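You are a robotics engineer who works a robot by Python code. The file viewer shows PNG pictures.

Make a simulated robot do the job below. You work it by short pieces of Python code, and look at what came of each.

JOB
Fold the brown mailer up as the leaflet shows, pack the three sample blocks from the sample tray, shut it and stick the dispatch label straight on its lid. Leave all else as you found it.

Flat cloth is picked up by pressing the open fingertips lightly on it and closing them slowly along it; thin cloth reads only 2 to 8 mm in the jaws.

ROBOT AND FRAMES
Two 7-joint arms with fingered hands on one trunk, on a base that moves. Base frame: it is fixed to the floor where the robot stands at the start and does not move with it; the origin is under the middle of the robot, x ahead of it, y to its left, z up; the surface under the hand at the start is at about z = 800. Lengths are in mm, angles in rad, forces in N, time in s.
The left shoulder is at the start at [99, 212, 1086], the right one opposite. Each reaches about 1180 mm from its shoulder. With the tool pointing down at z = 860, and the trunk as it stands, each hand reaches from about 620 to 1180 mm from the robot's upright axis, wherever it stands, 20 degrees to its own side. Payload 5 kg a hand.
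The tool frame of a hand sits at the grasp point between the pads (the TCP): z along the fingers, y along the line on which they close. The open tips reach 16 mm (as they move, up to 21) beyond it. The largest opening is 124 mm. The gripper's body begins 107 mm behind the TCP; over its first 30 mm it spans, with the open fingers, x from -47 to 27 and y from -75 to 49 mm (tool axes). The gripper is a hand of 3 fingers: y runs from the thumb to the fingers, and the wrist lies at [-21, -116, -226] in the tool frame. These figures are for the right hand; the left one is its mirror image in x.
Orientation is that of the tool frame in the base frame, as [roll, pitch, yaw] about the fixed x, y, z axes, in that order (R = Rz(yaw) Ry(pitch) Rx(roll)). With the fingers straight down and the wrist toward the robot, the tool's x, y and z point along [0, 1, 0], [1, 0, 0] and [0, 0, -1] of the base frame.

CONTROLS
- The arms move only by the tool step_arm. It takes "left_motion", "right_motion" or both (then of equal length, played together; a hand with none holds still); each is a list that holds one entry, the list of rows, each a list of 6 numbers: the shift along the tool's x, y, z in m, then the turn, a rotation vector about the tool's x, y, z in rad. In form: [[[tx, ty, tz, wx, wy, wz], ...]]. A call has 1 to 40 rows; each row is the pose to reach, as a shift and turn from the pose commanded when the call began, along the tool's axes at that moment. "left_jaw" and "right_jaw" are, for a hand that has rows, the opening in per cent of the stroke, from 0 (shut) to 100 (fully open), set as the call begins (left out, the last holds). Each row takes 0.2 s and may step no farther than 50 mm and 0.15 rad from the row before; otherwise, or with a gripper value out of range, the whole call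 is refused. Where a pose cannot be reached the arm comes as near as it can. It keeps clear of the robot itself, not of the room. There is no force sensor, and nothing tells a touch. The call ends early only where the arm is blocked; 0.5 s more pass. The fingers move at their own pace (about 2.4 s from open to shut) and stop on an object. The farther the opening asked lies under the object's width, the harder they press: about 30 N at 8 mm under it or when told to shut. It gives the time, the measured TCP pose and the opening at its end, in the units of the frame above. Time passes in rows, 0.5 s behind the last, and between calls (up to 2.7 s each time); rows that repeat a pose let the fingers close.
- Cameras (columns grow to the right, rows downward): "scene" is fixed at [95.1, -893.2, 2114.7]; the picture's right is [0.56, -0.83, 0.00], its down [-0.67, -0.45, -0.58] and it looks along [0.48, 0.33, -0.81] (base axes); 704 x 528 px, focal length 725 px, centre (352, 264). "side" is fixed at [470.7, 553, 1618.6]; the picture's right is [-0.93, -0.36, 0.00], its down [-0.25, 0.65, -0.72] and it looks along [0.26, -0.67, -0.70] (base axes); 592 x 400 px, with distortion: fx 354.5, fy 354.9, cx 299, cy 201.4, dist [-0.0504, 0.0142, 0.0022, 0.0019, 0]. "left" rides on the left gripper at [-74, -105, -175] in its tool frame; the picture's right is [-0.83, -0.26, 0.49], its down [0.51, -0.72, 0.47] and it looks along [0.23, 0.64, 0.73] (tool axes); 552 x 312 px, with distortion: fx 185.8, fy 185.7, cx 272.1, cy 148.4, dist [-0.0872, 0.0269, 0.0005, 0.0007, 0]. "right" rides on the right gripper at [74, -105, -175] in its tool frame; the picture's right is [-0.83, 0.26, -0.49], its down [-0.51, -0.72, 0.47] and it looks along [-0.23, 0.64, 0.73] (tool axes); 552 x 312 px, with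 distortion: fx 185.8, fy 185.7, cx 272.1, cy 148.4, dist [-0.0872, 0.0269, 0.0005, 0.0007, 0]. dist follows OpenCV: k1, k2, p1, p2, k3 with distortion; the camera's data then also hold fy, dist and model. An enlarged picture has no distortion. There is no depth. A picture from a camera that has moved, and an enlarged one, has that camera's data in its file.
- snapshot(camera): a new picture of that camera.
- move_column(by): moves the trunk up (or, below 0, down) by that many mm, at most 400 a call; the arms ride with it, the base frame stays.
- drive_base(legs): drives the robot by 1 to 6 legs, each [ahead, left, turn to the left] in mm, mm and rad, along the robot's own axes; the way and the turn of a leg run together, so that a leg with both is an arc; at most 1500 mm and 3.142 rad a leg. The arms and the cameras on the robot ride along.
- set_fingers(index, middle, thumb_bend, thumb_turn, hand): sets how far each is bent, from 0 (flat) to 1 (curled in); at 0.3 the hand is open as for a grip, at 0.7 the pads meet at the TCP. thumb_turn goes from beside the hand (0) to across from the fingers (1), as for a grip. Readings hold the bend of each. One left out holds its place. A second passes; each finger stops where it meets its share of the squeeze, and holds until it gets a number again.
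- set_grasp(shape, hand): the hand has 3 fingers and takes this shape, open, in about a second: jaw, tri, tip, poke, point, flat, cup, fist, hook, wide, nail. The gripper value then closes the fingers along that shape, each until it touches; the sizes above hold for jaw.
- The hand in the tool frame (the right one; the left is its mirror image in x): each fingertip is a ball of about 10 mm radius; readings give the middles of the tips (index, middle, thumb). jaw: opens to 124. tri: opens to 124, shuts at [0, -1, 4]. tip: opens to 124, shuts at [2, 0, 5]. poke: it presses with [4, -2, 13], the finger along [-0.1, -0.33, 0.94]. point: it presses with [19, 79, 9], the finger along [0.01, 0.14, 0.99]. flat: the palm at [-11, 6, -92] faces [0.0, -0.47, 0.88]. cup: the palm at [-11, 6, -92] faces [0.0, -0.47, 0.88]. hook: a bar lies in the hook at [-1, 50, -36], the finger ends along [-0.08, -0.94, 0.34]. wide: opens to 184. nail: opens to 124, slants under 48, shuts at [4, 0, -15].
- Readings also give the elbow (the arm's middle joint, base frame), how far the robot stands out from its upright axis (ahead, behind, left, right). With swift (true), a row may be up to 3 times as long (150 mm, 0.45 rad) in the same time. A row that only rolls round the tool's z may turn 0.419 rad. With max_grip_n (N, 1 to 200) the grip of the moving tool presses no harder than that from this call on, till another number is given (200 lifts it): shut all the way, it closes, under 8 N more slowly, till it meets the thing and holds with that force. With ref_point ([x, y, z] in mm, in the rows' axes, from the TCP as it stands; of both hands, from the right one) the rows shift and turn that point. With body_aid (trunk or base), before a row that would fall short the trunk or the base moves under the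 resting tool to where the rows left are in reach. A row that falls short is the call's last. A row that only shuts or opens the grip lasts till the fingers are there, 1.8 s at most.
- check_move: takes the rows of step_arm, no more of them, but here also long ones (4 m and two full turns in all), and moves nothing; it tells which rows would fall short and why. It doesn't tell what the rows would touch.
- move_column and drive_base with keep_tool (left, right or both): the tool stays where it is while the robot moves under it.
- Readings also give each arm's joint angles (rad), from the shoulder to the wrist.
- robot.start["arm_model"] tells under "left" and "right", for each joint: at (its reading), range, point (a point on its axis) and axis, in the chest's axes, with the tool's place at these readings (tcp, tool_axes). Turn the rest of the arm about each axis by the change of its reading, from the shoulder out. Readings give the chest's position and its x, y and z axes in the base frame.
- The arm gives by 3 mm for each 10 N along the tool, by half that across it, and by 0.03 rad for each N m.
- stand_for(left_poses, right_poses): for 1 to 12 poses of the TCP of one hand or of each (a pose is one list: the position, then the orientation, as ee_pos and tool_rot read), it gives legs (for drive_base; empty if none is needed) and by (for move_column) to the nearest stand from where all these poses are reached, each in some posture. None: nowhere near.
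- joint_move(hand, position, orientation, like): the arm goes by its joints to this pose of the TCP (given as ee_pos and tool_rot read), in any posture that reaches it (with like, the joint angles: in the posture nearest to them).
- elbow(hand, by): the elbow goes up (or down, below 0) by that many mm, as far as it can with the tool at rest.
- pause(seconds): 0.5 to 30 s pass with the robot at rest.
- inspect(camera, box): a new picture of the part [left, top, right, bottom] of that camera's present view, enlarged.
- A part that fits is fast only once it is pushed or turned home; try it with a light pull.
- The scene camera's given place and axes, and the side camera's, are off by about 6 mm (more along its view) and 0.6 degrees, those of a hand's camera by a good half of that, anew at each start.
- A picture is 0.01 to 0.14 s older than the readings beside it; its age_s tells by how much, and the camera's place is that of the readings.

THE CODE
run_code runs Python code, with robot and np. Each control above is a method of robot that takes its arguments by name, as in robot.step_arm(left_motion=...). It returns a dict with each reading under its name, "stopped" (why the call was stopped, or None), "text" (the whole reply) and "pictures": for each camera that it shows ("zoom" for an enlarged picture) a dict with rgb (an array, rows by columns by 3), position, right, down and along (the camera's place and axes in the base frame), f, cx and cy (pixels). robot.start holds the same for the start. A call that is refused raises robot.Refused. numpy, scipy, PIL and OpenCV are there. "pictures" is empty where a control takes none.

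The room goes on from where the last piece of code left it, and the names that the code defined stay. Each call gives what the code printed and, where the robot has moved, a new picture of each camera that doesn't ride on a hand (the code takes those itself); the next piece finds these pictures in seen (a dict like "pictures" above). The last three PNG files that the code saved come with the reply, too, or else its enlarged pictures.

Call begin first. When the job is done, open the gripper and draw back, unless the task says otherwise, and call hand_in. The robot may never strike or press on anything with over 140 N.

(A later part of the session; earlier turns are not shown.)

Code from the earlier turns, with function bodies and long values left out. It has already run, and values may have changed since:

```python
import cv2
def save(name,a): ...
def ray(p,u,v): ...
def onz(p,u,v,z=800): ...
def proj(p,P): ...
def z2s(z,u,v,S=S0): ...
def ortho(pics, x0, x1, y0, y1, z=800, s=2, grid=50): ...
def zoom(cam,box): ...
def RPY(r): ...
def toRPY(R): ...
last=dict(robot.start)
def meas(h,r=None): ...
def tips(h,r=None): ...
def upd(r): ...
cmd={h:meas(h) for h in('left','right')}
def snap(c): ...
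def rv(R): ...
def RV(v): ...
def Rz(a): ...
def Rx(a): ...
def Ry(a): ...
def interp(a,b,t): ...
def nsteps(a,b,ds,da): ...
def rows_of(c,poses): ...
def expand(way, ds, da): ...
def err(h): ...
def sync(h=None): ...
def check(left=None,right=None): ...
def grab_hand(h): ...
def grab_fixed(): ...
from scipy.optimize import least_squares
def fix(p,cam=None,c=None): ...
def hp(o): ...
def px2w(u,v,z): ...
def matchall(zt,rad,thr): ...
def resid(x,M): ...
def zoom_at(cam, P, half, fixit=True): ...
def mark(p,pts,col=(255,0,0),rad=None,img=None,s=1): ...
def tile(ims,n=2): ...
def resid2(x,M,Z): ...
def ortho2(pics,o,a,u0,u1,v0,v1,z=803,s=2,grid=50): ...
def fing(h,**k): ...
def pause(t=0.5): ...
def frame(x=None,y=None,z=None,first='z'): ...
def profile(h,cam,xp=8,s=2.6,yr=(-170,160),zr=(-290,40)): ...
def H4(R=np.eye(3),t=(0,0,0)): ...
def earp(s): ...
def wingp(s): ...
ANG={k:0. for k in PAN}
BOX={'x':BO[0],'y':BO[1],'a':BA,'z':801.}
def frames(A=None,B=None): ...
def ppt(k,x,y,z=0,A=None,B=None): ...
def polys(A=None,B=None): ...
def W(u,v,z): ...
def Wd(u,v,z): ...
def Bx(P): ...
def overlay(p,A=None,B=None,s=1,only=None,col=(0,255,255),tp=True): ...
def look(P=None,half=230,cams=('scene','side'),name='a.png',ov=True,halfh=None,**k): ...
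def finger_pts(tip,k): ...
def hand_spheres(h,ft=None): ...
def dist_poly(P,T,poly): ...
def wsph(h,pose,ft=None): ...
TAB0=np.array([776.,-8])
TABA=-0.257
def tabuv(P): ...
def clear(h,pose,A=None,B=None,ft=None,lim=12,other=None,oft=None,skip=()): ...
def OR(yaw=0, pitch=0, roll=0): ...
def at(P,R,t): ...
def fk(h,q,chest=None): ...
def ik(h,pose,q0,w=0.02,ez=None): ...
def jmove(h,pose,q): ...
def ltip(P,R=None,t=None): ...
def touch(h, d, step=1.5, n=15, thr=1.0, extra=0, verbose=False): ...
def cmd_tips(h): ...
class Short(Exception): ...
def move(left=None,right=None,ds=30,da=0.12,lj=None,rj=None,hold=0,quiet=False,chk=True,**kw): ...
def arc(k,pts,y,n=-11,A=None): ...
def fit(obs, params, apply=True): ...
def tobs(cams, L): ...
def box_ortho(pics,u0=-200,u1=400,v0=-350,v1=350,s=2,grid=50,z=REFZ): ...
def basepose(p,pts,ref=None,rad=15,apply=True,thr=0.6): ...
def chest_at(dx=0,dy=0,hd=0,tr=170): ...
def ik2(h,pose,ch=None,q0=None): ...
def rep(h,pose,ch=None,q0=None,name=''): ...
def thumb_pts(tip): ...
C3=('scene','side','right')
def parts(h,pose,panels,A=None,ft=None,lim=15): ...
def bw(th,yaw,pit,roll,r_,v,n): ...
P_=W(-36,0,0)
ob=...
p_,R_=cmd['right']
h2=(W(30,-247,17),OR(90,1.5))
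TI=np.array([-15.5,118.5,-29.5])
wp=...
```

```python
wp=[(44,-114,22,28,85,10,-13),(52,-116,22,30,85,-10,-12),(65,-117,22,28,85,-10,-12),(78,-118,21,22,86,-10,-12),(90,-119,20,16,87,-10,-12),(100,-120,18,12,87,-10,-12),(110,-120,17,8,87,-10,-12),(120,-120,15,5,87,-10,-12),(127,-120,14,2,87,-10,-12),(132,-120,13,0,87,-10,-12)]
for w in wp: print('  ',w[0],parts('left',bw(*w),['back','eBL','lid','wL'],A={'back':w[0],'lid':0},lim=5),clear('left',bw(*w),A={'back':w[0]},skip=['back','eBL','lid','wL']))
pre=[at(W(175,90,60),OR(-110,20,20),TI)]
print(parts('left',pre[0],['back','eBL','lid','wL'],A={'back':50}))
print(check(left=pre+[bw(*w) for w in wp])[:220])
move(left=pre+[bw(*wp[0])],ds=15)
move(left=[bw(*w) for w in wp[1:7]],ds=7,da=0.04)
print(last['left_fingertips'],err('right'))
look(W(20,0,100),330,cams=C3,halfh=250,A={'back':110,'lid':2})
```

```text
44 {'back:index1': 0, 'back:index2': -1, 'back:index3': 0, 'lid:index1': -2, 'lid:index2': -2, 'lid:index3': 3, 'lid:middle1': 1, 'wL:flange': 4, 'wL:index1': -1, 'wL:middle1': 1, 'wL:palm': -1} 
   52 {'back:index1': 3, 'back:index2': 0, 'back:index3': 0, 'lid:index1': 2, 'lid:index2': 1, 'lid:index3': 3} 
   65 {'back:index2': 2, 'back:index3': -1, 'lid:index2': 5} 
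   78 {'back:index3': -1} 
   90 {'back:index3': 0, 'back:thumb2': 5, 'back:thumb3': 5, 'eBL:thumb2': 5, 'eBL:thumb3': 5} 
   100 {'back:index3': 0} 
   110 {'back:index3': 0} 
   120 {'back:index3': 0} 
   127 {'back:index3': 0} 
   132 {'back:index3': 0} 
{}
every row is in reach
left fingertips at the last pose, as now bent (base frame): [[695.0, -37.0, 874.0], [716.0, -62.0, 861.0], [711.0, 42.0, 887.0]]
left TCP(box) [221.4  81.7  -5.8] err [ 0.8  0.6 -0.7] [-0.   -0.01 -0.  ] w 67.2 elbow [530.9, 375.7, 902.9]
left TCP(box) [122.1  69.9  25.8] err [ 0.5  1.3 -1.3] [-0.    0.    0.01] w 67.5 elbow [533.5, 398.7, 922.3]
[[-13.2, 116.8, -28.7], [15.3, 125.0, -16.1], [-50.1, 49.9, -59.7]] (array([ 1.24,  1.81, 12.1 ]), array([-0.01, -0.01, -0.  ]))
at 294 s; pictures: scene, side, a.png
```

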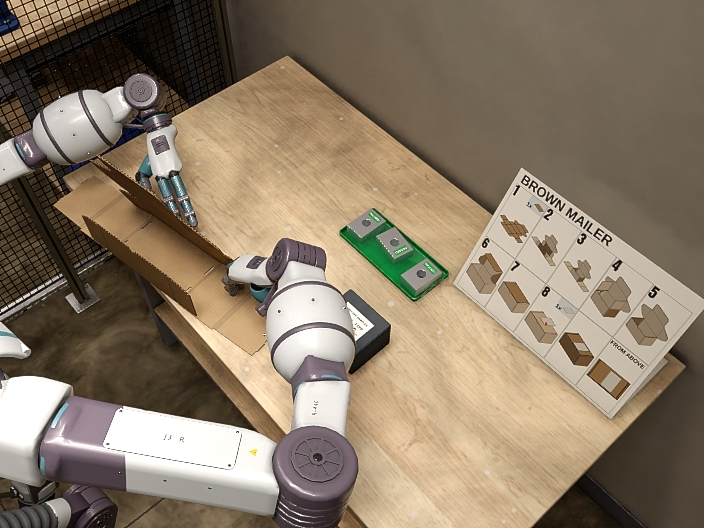

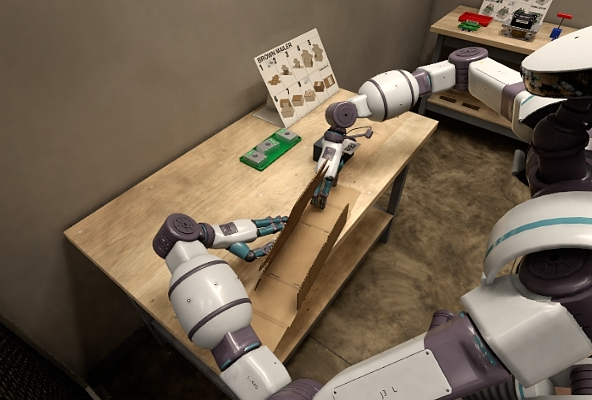

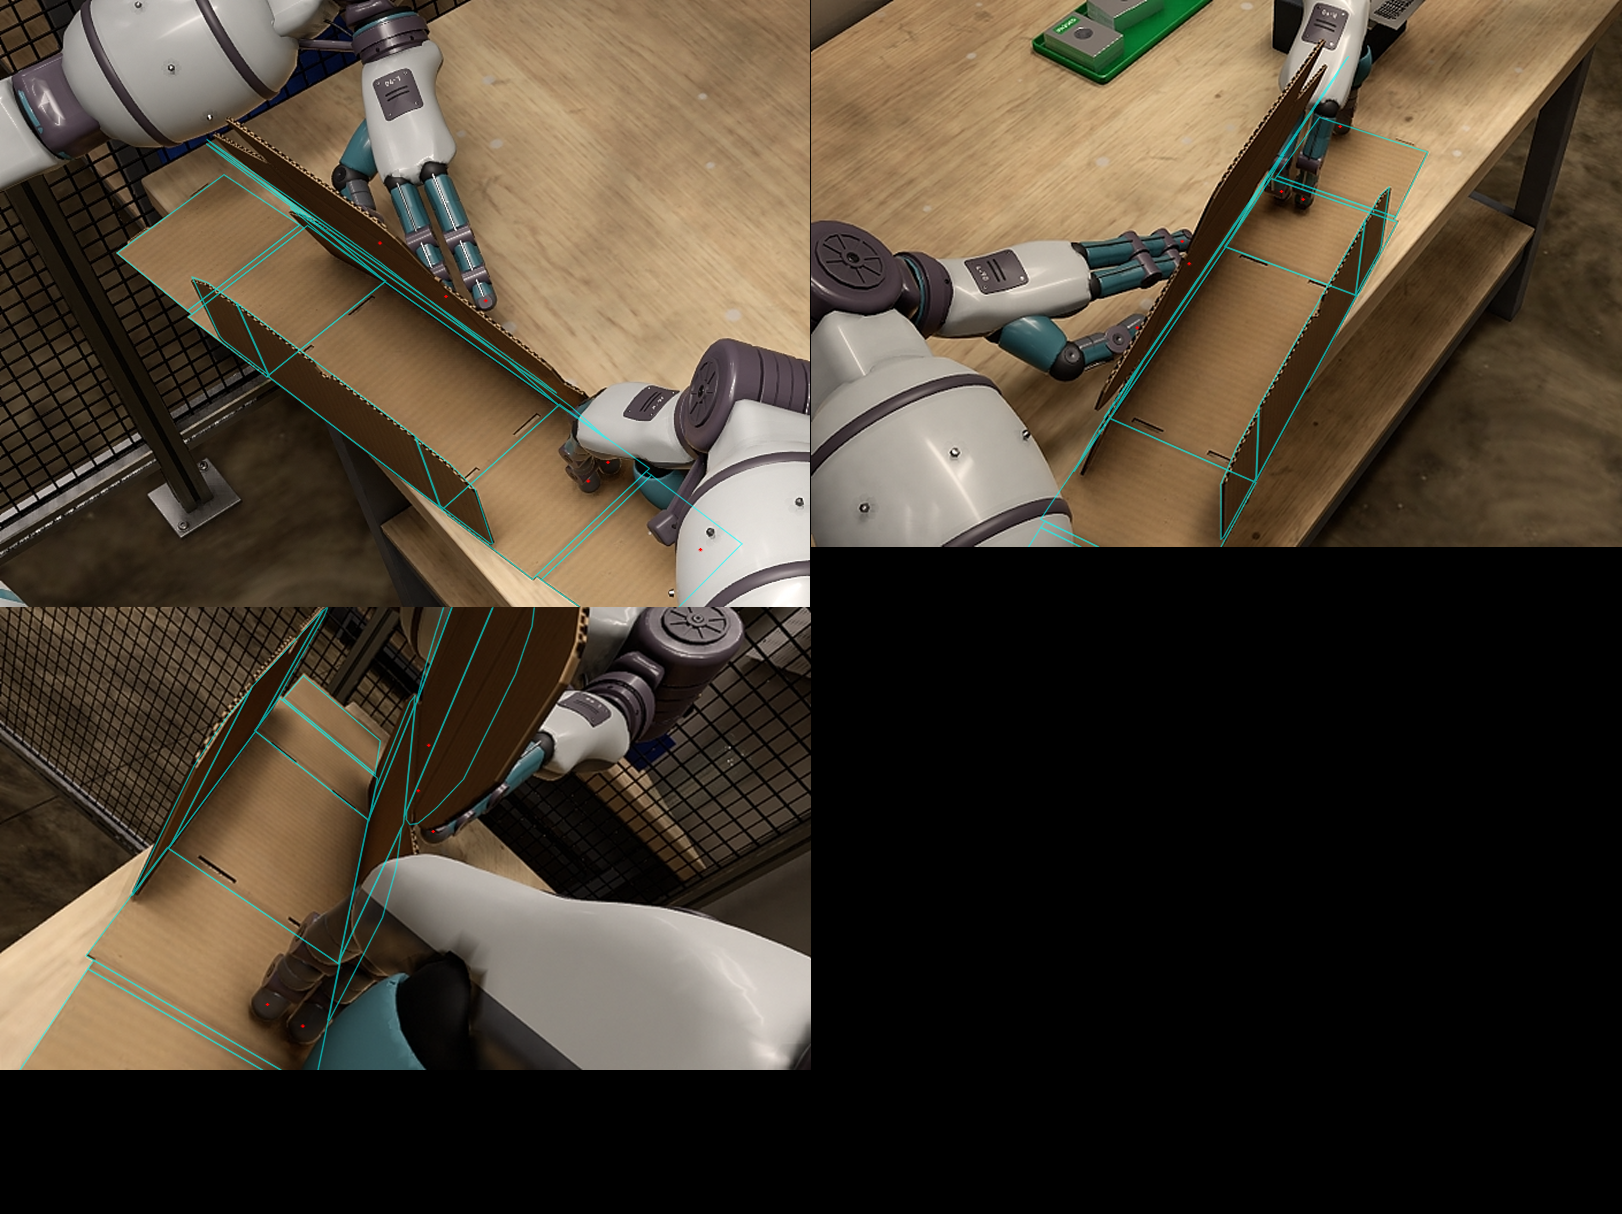

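```python
move(left=[bw(*w) for w in wp[7:]],ds=6,da=0.04)
print(last['left_fingertips'],err('right'))
look(W(-20,0,100),330,cams=('scene','side'),halfh=250,A={'back':130,'lid':2})
move(left=[bw(*w) for w in wp[8:2:-1]]+[bw(70,-118,21,22,86,-10,-12)],ds=10,da=0.06)
look(W(20,0,130),330,cams=C3,halfh=250,A={'back':87,'lid':0},name='b.png')
```

```text
left TCP(box) [86.1 77.9 17.9] err [ 0.7  1.3 -0.7] [-0.    0.01  0.01] w 68.5 elbow [526.2, 409.8, 924.2]
[[-12.3, 117.7, -29.2], [15.3, 125.0, -16.1], [-50.9, 49.8, -59.7]] (array([ 1.24,  1.81, 11.6 ]), array([-0.01, -0.01,  0.  ]))
left TCP(box) [190.4  60.7  18. ] err [ 0.   1.4 -0.9] [-0. -0.  0.] w 67.1 elbow [543.6, 370.9, 914.2]
at 299 s; pictures: scene, side, a.png, b.png
```

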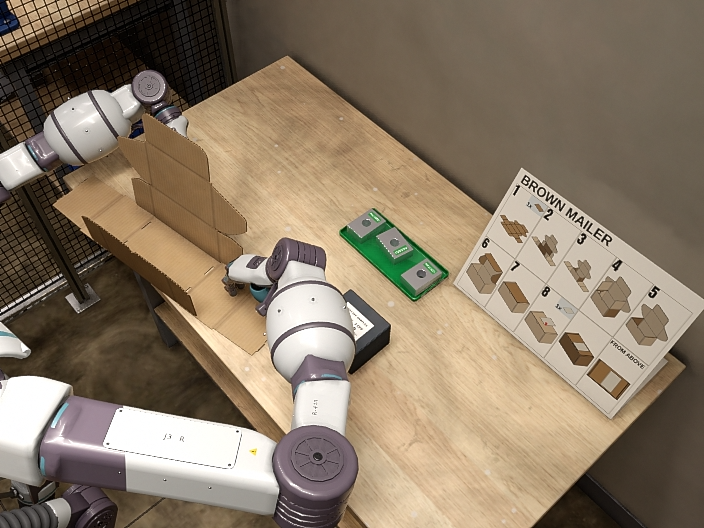

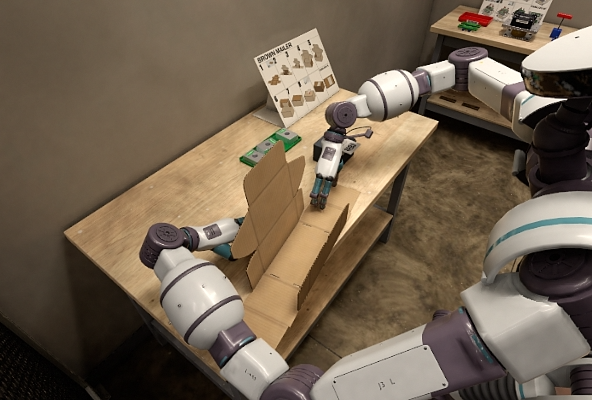

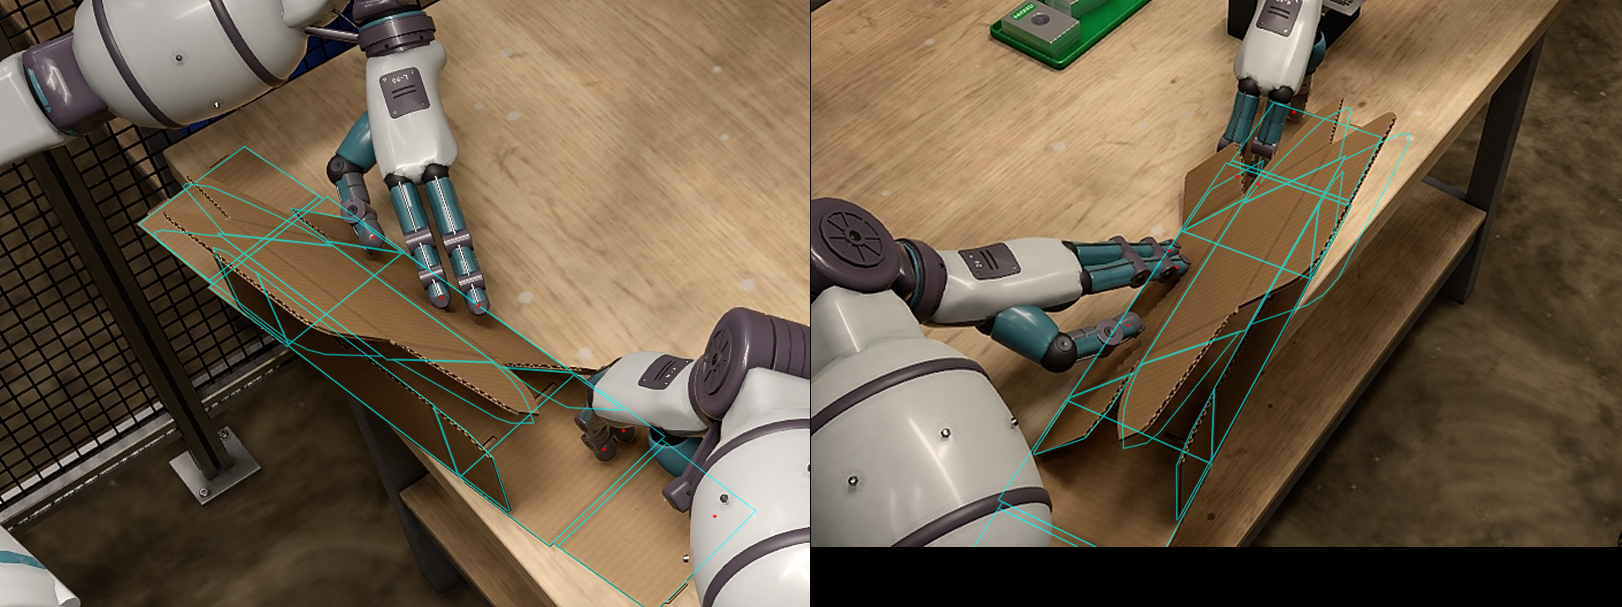

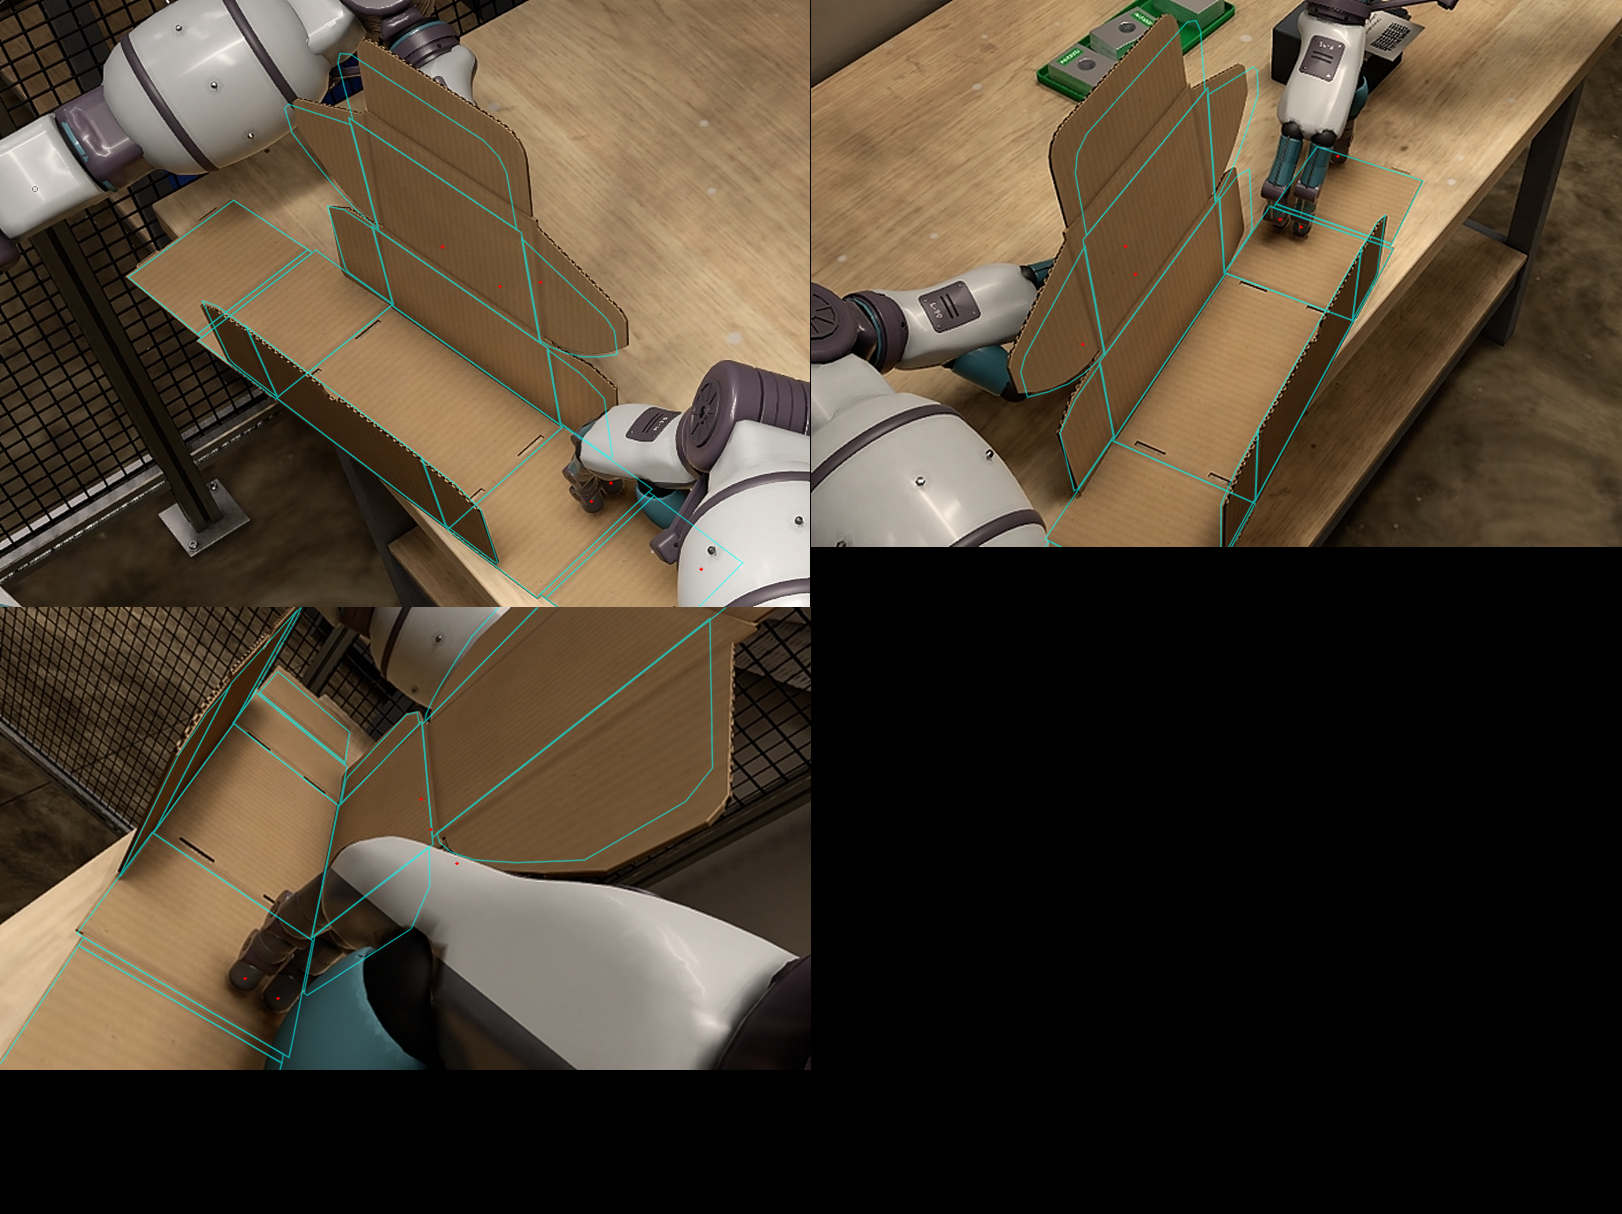

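```python
ANG.update(back=84,lid=0)
ob=tobs(C3,[('base',35,102,368,329),('base',35,-102,530,445),('base',35,102,1150,447),('base',35,-102,1253,287),('base',-35,-102,197,850),
('wR',94,-8,628,344),('wR',94,20,627,316),('wL',94,-20,290,104),('wL',94,8,1016,390),('wL',94,-20,1010,364),('lid',130,-98,538,221),('lid',130,98,1066,231),('lid',130,98,362,113),('lid',130,-98,1190,88),('eBR',63,35,617,388),('eBL',63,-35,1062,435),('eBL',62,46,1079,495),('eBL',63,-35,329,208),('wR',94,-8,713,823),('wR',94,20,730,795),('eFL',63,35,203,302),('eFR',63,-35,1386,215)])
fit(ob,['x','y','a','back','lid','wL','wR','eBL','eBR','front'])
```

```text
{'x': 680.51, 'y': -31.977, 'a': -0.03, 'back': 85.421, 'lid': -6.834, 'wL': -3.307, 'wR': 10.381, 'eBL': -4.557, 'eBR': 1.333, 'front': 89.523} res [ -0.2   4.6   9.2  -3.3   3.3   1.2  -6.1  -2.8   5.4  12.9  -3.9  -0.2  -2.6   0.9   3.4  -0.9   2.8   4.3  -1.4   4.3   8.7  -9.4  -3.6   3.2   2.1  -5.4
 -11.8  -5.2  -0.9  -1.   -0.5  -0.9  -0.   -2.2  -2.2  -0.7 -72.7  30.9 -11.   17.2  -2.    9.3  -7.8  -8.2]
at 299 s; pictures: none, as the robot has not moved
```

```python
def fit(obs,params,apply=True):
    def unpack(x):
        A={};B={}
        for k,v in zip(params,x): (A if k in ANG else B)[k]=v
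        return A,B
    x0=np.array([ANG[k] if k in ANG else BOX.get(k,0.) for k in params],float); sc=np.array([0.01 if k in('a','pitch','roll') else 1 for k in params])
    def f(x):
        A,B=unpack(x); T=frames(A,B)
        return np.concatenate([proj(p,(T[k]@[px,py,0,1])[:3])[0]-[u,v] for p,k,px,py,u,v in obs]+[(x-x0)/sc*0.02])
    x=x0
    for fs in (10,2): s=least_squares(f,x,x_scale=sc,loss='cauchy',f_scale=fs); x=s.x
    A,B=unpack(s.x)
    print({k:round(float(v),3) for k,v in zip(params,s.x)},'res',np.linalg.norm(s.fun[:2*len(obs)].reshape(-1,2),axis=1).round(0))
    if apply: ANG.update(A);BOX.update(B)
BOX.update(x=678.4,y=-26.8,a=-0.096);ANG.update(back=84,lid=0,wL=0,wR=0,eBL=0,eBR=0)
fit(ob,['x','y','a','back','lid','wL','wR','eBL','eBR','front'])
look(W(30,0,100),260,cams=('scene','side'))
```

```text
{'x': 678.207, 'y': -27.118, 'a': -0.092, 'back': 83.755, 'lid': -0.995, 'wL': 1.23, 'wR': -1.441, 'eBL': 4.75, 'eBR': -8.703, 'front': 89.805} res [ 1.  2.  2.  1.  4.  1.  3.  3.  3.  3.  2.  2.  4.  3.  1.  1.  2.  3. 85. 30.  2.  1.]
at 299 s; pictures: a.png
```

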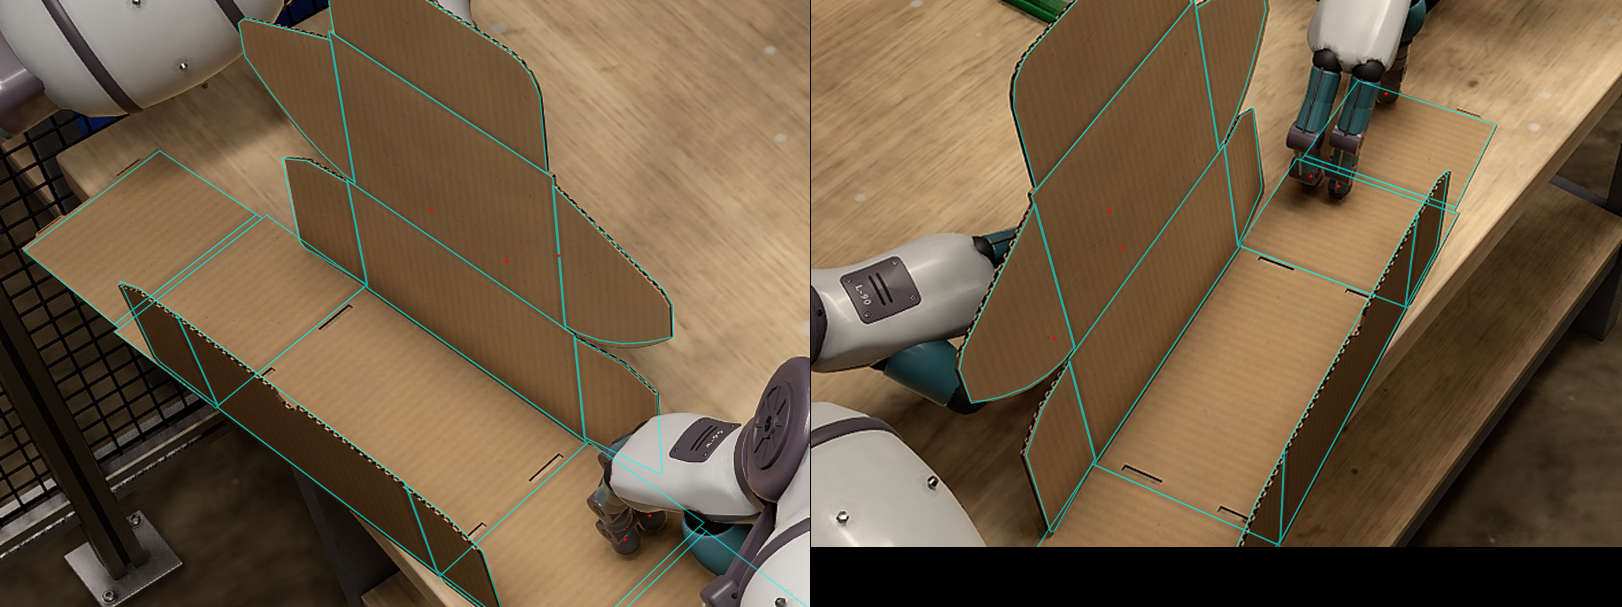

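```python
p_,R_=cmd['right']; move(right=(p_+[0,0,20],R_),ds=8,rj=68)
h2=(W(22,-253,17),OR(90,1.5))
move(right=[(h2[0]+[0,0,10],h2[1]),(h2[0]+[0,0,1],h2[1])],ds=10,hold=2); move(right=[(h2[0]+[0,0,-11],h2[1])],ds=3); print(Bx(tips('right')))
wp2=wp[3:]+[(135,-120,13,0,87,-10,-12),(137.5,-120,13,0,87,-10,-12)]
move(left=[bw(*w) for w in wp2],ds=7,da=0.04)
look(W(-20,0,100),330,cams=('scene','side'),halfh=250,A={'back':134,'lid':1})
move(left=[bw(*w) for w in wp2[-2::-1]]+[bw(70,-118,21,22,86,-10,-12)],ds=10,da=0.06)
look(W(30,0,100),260,cams=('scene','side'),A={'back':88,'lid':0},name='b.png')
```

```text
right TCP(box) [  30.  -245.6   26.6] err [1.  1.1 0.6] [-0.01  0.    0.  ] w 77.5 elbow [357.1, -664.9, 1135.3]
right TCP(box) [  21.4 -252.6   18.4] err [-0.5  0.5  0.4] [-0.01  0.01 -0.  ] w 83.8 elbow [350.4, -669.3, 1137.1]
right TCP(box) [  23.3 -251.3   17.7] err [ 1.5  1.6 11.7] [-0.02 -0.   -0.01] w 84.5 elbow [351.9, -673.0, 1139.5]
[[  14.85 -200.48   13.46]
 [  38.65 -200.32   14.43]
 [  22.22 -305.46   13.39]]
left TCP(box) [79.7 77.8 11.5] err [ 1.   1.2 -2. ] [-0.01  0.01  0.  ] w 68.6 elbow [521.8, 413.6, 922.3]
left TCP(box) [190.6  59.2  19.3] err [ 0.1 -0.   0.4] [-0. -0. -0.] w 68.0 elbow [541.2, 366.2, 909.3]
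at 311 s; pictures: scene, side, a.png, b.png
```

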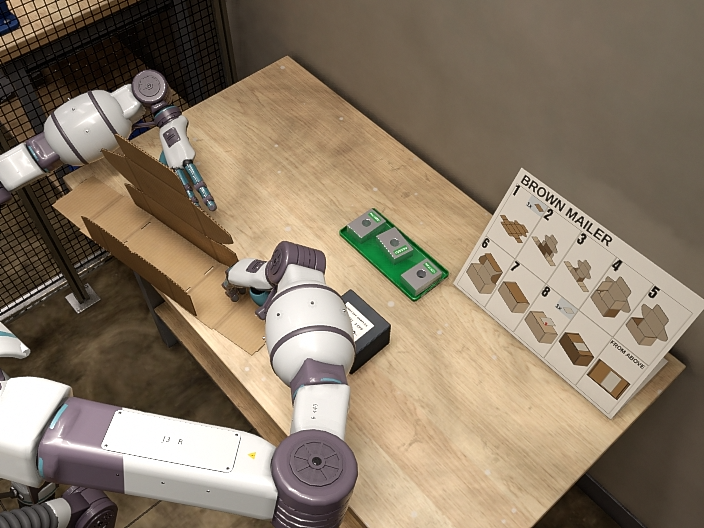

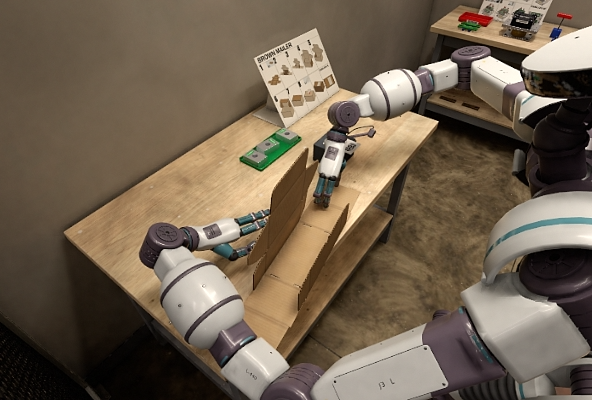

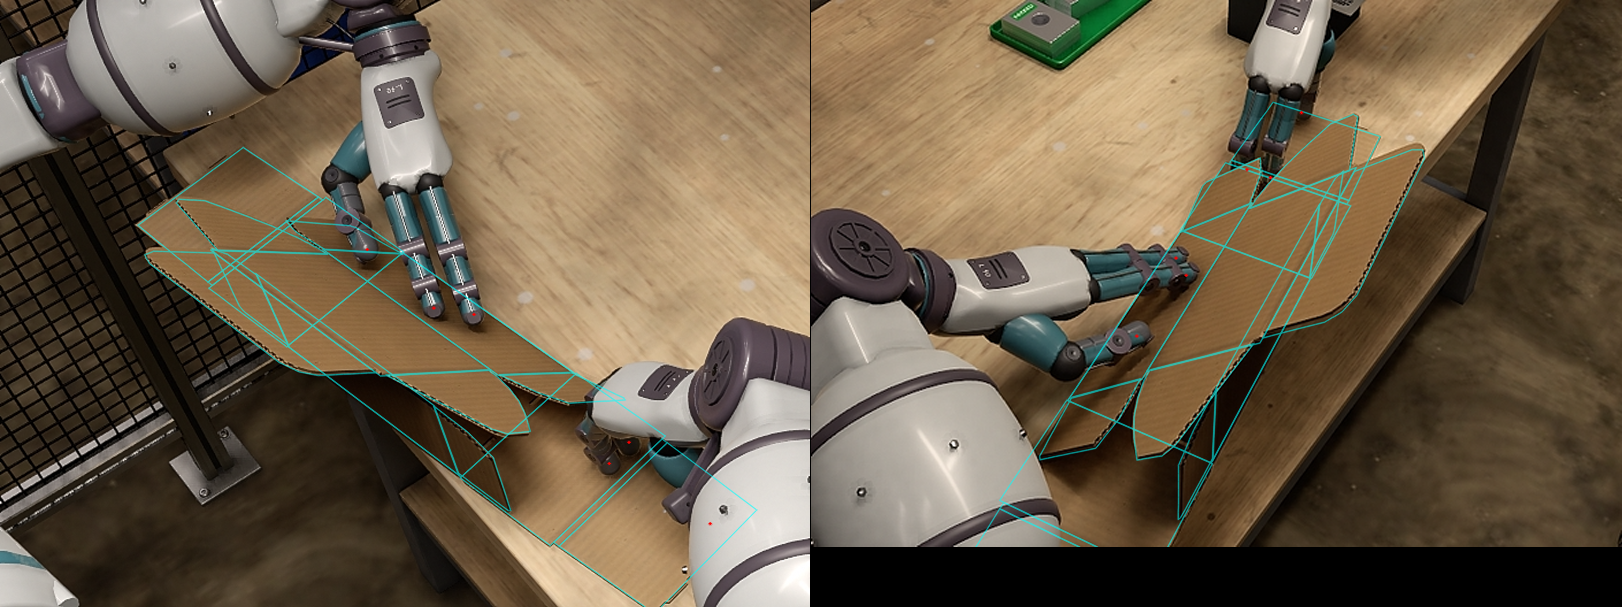

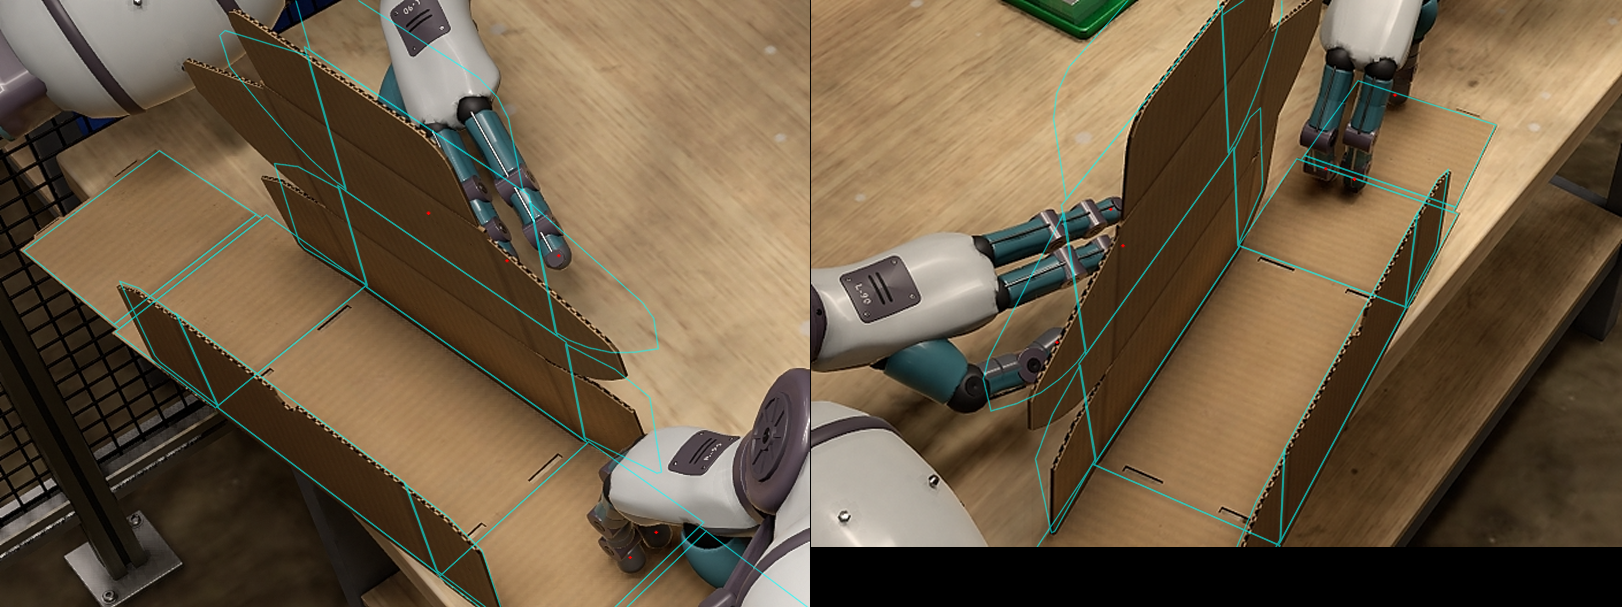

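```python
ANG.update(back=97,lid=0)
ob=tobs(('scene','side'),[('wR',94,-8,627,378),('wL',94,-20,184,65),('wL',94,8,1031,429),('lid',130,98,1117,228),('lid',130,-98,483,228),('eBL',63,-35,262,178),('eBL',63,-35,1051,470),('eBR',63,35,637,411)])
fit(ob,['back','lid','eBR','eBL'])
def pathclear(h,poses,lim=10,n=6,**k):
    cur=cmd[h]; bad=[]
    for i,ps in enumerate(poses):
        for t in np.linspace(0,1,n+1)[1:]:
            c=clear(h,interp(cur,ps,t),lim=lim,other=cmd['left' if h=='right' else 'right'],**k)
            if c: bad.append(f'{i}.{t:.1f} {c}')
        cur=ps
    print(h,'path:',bad if bad else 'clear')
way=[at(W(130,120,100),OR(-110,10,0),TI),at(W(120,235,170),OR(-95,5,0),TI),at(W(0,240,220),OR(-70,0,0),TI),at(W(-20,130,235),OR(-45,0,0),TI),at(W(0,40,230),OR(-30,0,0),TI)]
pathclear('left',way); print(check(left=way)[:200])
```

```text
{'back': 98.66, 'lid': -3.268, 'eBR': -10.146, 'eBL': 0.651} res [1. 2. 1. 1. 4. 3. 2. 4.]
left path: ['4.1.0 lid:middle3:9']
left hand would fall short: row 5 (row 5: joint 4 at its end (1 is at the shoulder); short by 100.0 mm and 0.227 rad; the last pose is in reach with the trunk moved by 150.0 mm; with body_aid the robo
at 311 s; pictures: scene, side
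```

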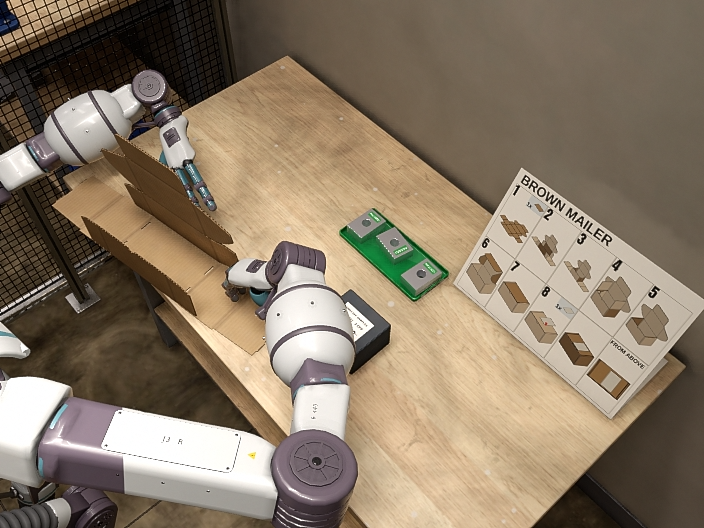

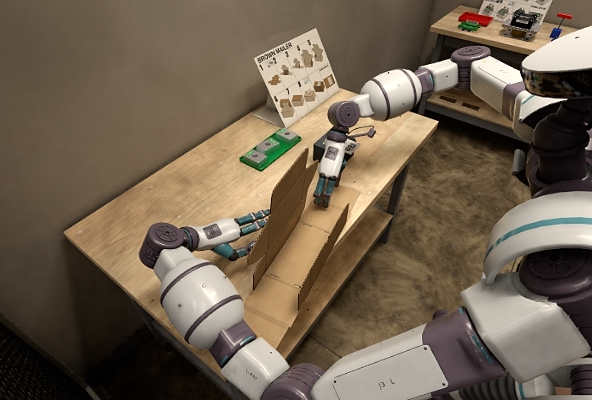

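```python
TM=np.array(last['left_fingertips'][1]); ANG.update(back=98,lid=-2)
Rq=OR(-62,0,0)
way=[at(W(130,120,100),OR(-110,10,0),TI),at(W(120,235,170),OR(-95,5,0),TI),at(W(0,240,215),OR(-75,0,0),TM),at(W(-10,130,220),Rq,TM),at(W(10,30,215),Rq,TM)]
pathclear('left',way); move(left=way)
def lb(th,th0=98,l0=-2): return at(ppt('lid',112,30,12,A={'back':th,'lid':l0-0.55*(th0-th)}),Rq,TM)
move(left=[lb(t) for t in (96,88,80,72,65)],ds=12)
look(W(80,0,100),260,cams=('scene','side'),A={'back':65,'lid':-20})
move(left=[lb(t) for t in (72,80,88,96,102)],ds=15)
look(W(30,0,100),260,cams=('scene','side'),A={'back':90,'lid':-2},name='b.png')
```

```text
left path: clear
left TCP(box) [-61.6 133.8 197.7] err [ 0.6  0.6 -1.2] [-0.  0.  0.] w 67.5 elbow [404.1, 563.0, 1431.0]
left TCP(box) [110.3 134.9 165. ] err [ 1.2  1.6 -1. ] [-0.  0.  0.] w 67.5 elbow [515.9, 514.6, 1380.1]
left TCP(box) [-60.8 134.5 191.5] err [ 1.3  1.2 -1.4] [-0.01 -0.    0.  ] w 67.4 elbow [409.9, 560.7, 1432.6]
at 326 s; pictures: scene, side, a.png, b.png
```

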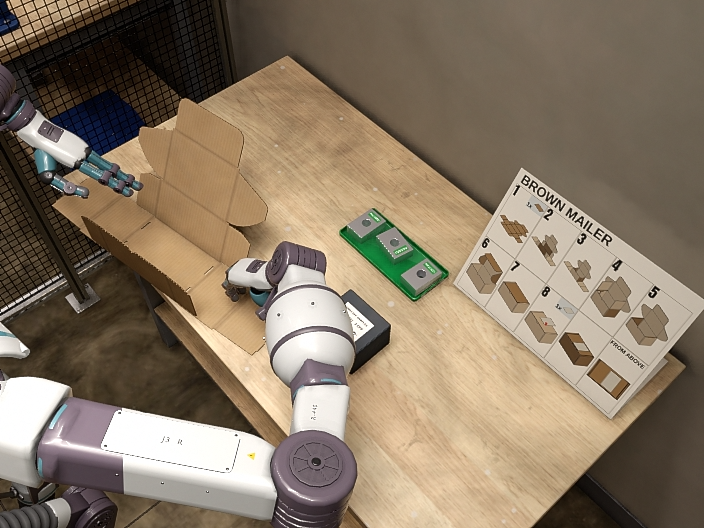

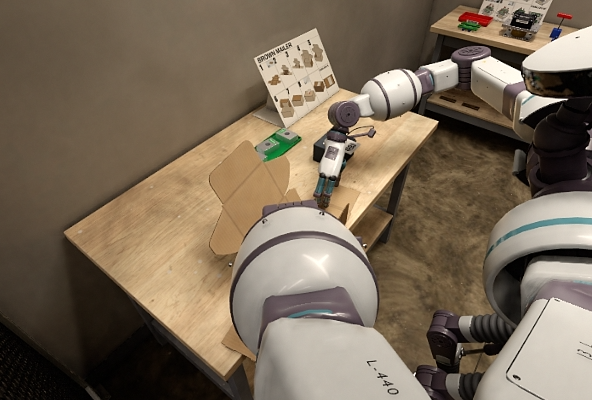

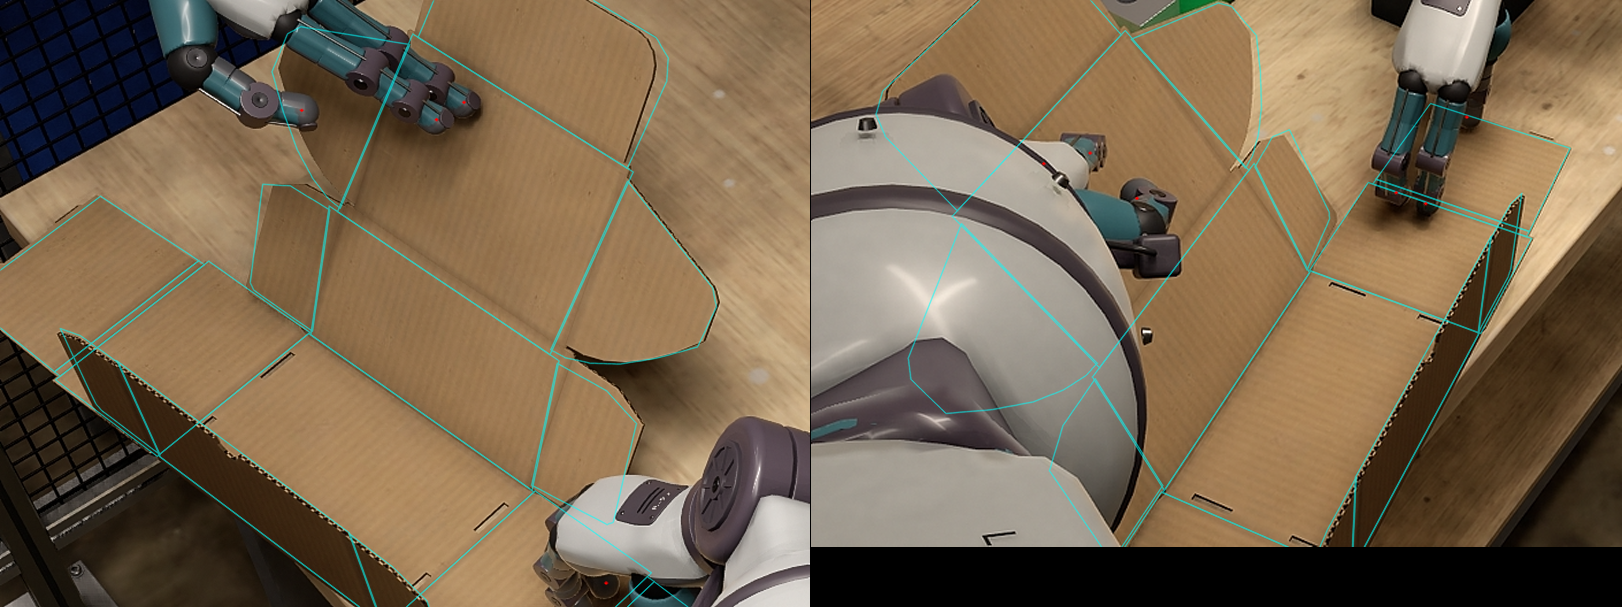

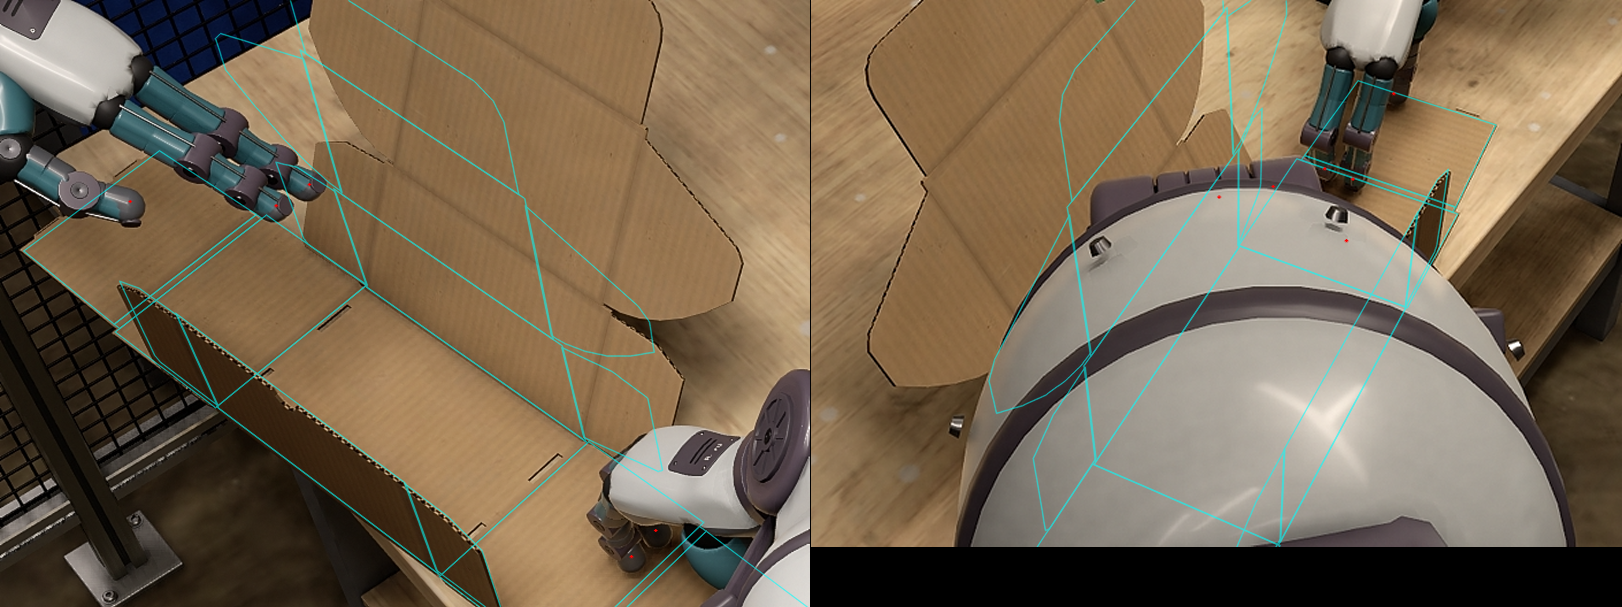

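```python
ob=tobs(('scene','side'),[('wR',94,-8,733,301),('wR',94,20,743,264),('lid',130,-98,647,126),('eBR',63,35,685,379),('eBL',63,-35,317,143),('wL',94,8,895,386),('wL',94,-20,868,349),('lid',130,98,921,181)])
ANG.update(back=67,lid=-5)
fit(ob,['back','lid','eBR','eBL'])
def elbow(h,by):
    r=upd(robot.elbow(hand=h,by=by)); print(h,'elbow',last[h+'_elbow'],r['stopped'],err(h)[0])
move(left=[at(W(20,200,215),OR(-75,0,0),TM)])
elbow('left',-300)
way=[at(W(80,245,170),OR(-90,5,0),TI),at(W(160,245,80),OR(-95,15,10),TI),at(W(165,120,65),OR(-110,20,20),TI),bw(54,-116,22,30,85,-10,-12)]
pathclear('left',way,lim=4); print(check(left=way)[:200])
```

```text
{'back': 64.652, 'lid': -2.727, 'eBR': -5.371, 'eBL': 3.306} res [1. 2. 3. 1. 3. 1. 1. 1.]
left TCP(box) [-27.3 318.3 195.6] err [-0.   1.5 -3.3] [-0.01  0.   -0.  ] w 67.0 elbow [315.5, 653.1, 1243.6]
left elbow [316.9, 653.5, 1216.6] None [ 2.06  1.68 -2.1 ]
left path: clear
left hand would fall short: row 4 (row 4: joint 1, 5 at its end (1 is at the shoulder); short by 13.0 mm and 0.035 rad; another posture of the arm reaches the last pose; with body_aid the robot looks
at 332 s; pictures: scene, side
```

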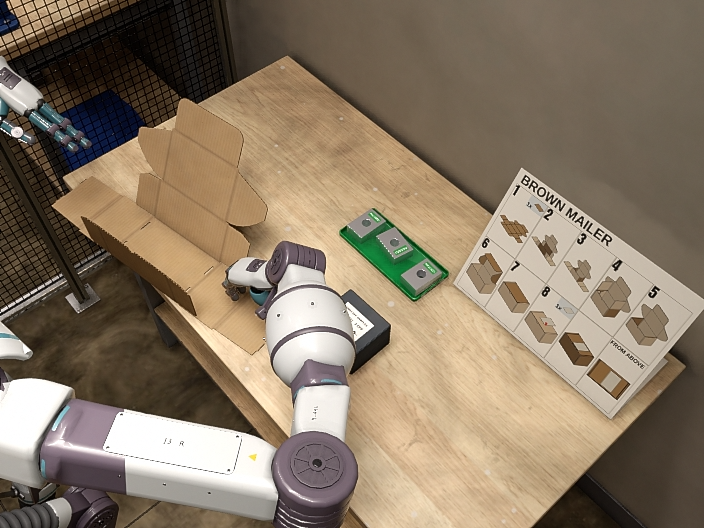

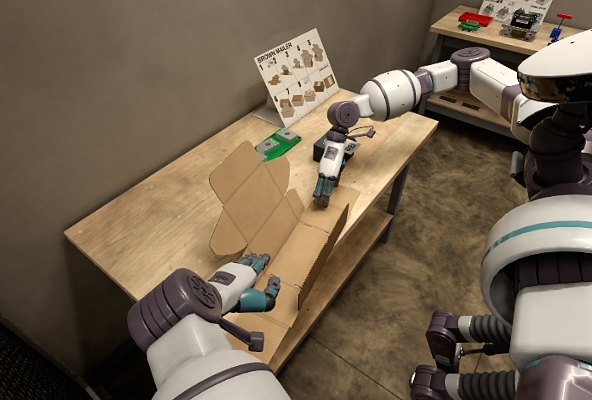

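```python
print(last['left_joint angles'],tabuv(last['left_elbow']))
move(left=[at(W(90,235,180),OR(-85,5,0),TI)]); print(last['left_joint angles'],tabuv(last['left_elbow']))
elbow('left',-250); print(last['left_joint angles'],tabuv(last['left_elbow']))
print(check(left=way[1:])[:200])
```

```text
[-0.23, 1.604, 0.78, 2.093, 2.075, -1.121, -0.845] [[-612.16  523.08]]
left TCP(box) [ 97.4 352.7 139.8] err [ 2.1  1.2 -0.5] [-0.  0. -0.] w 67.0 elbow [435.2, 605.8, 1281.3]
[-0.52, 1.918, 0.77, 1.653, 2.503, -1.054, -1.447] [[-485.62  507.02]]
left elbow [421.7, 615.9, 1191.3] None [ 1.69  1.56 -0.48]
[-1.14, 1.834, 1.564, 1.655, 2.241, -1.201, -1.274] [[-501.25  513.35]]
left hand would fall short: row 3 (row 3: joint 1, 5 at its end (1 is at the shoulder); short by 25.0 mm and 0.035 rad; another posture of the arm reaches the last pose; with body_aid the robot looks
at 335 s; pictures: scene, side
```

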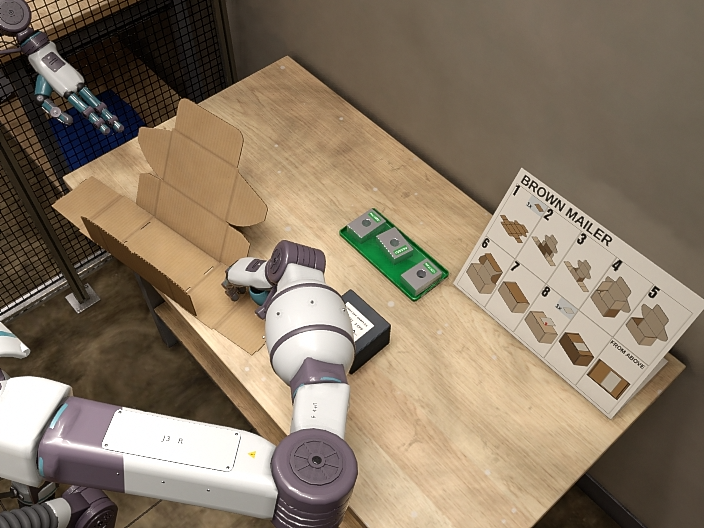

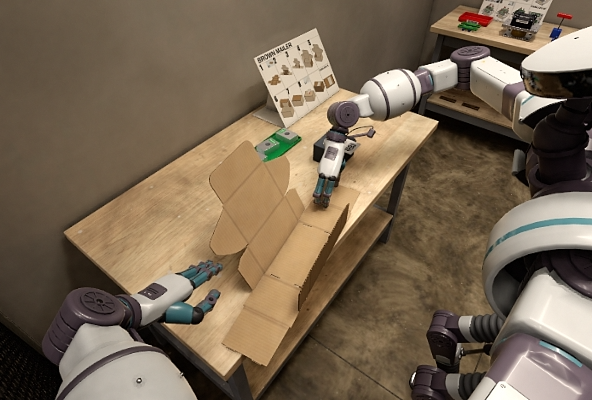

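```python
z=fix(zoom('scene',[0,180,200,330]),'scene'); im=z['rgb'].copy()
def Tw(u,v,z): return np.r_[TAB0+Rz(TABA)[:2,:2]@[u,v],z]
for zz,col in ((0,(255,0,0)),(100,(0,255,0)),(200,(0,255,255))):
    mark(z,[Tw(u,615,zz) for u in range(-700,200,50)],col=col,img=im)
z2=fix(snap('right'),'right'); im2=cv2.resize(z2['rgb'],None,fx=2,fy=2)
for zz,col in ((0,(255,0,0)),(100,(0,255,0)),(200,(0,255,255))):
    mark(z2,[Tw(u,615,zz) for u in range(-1200,200,50)],col=col,img=im2,s=2)
save('a.png',im);save('b.png',im2)
```

```text
at 335 s; pictures: a.png, b.png
```

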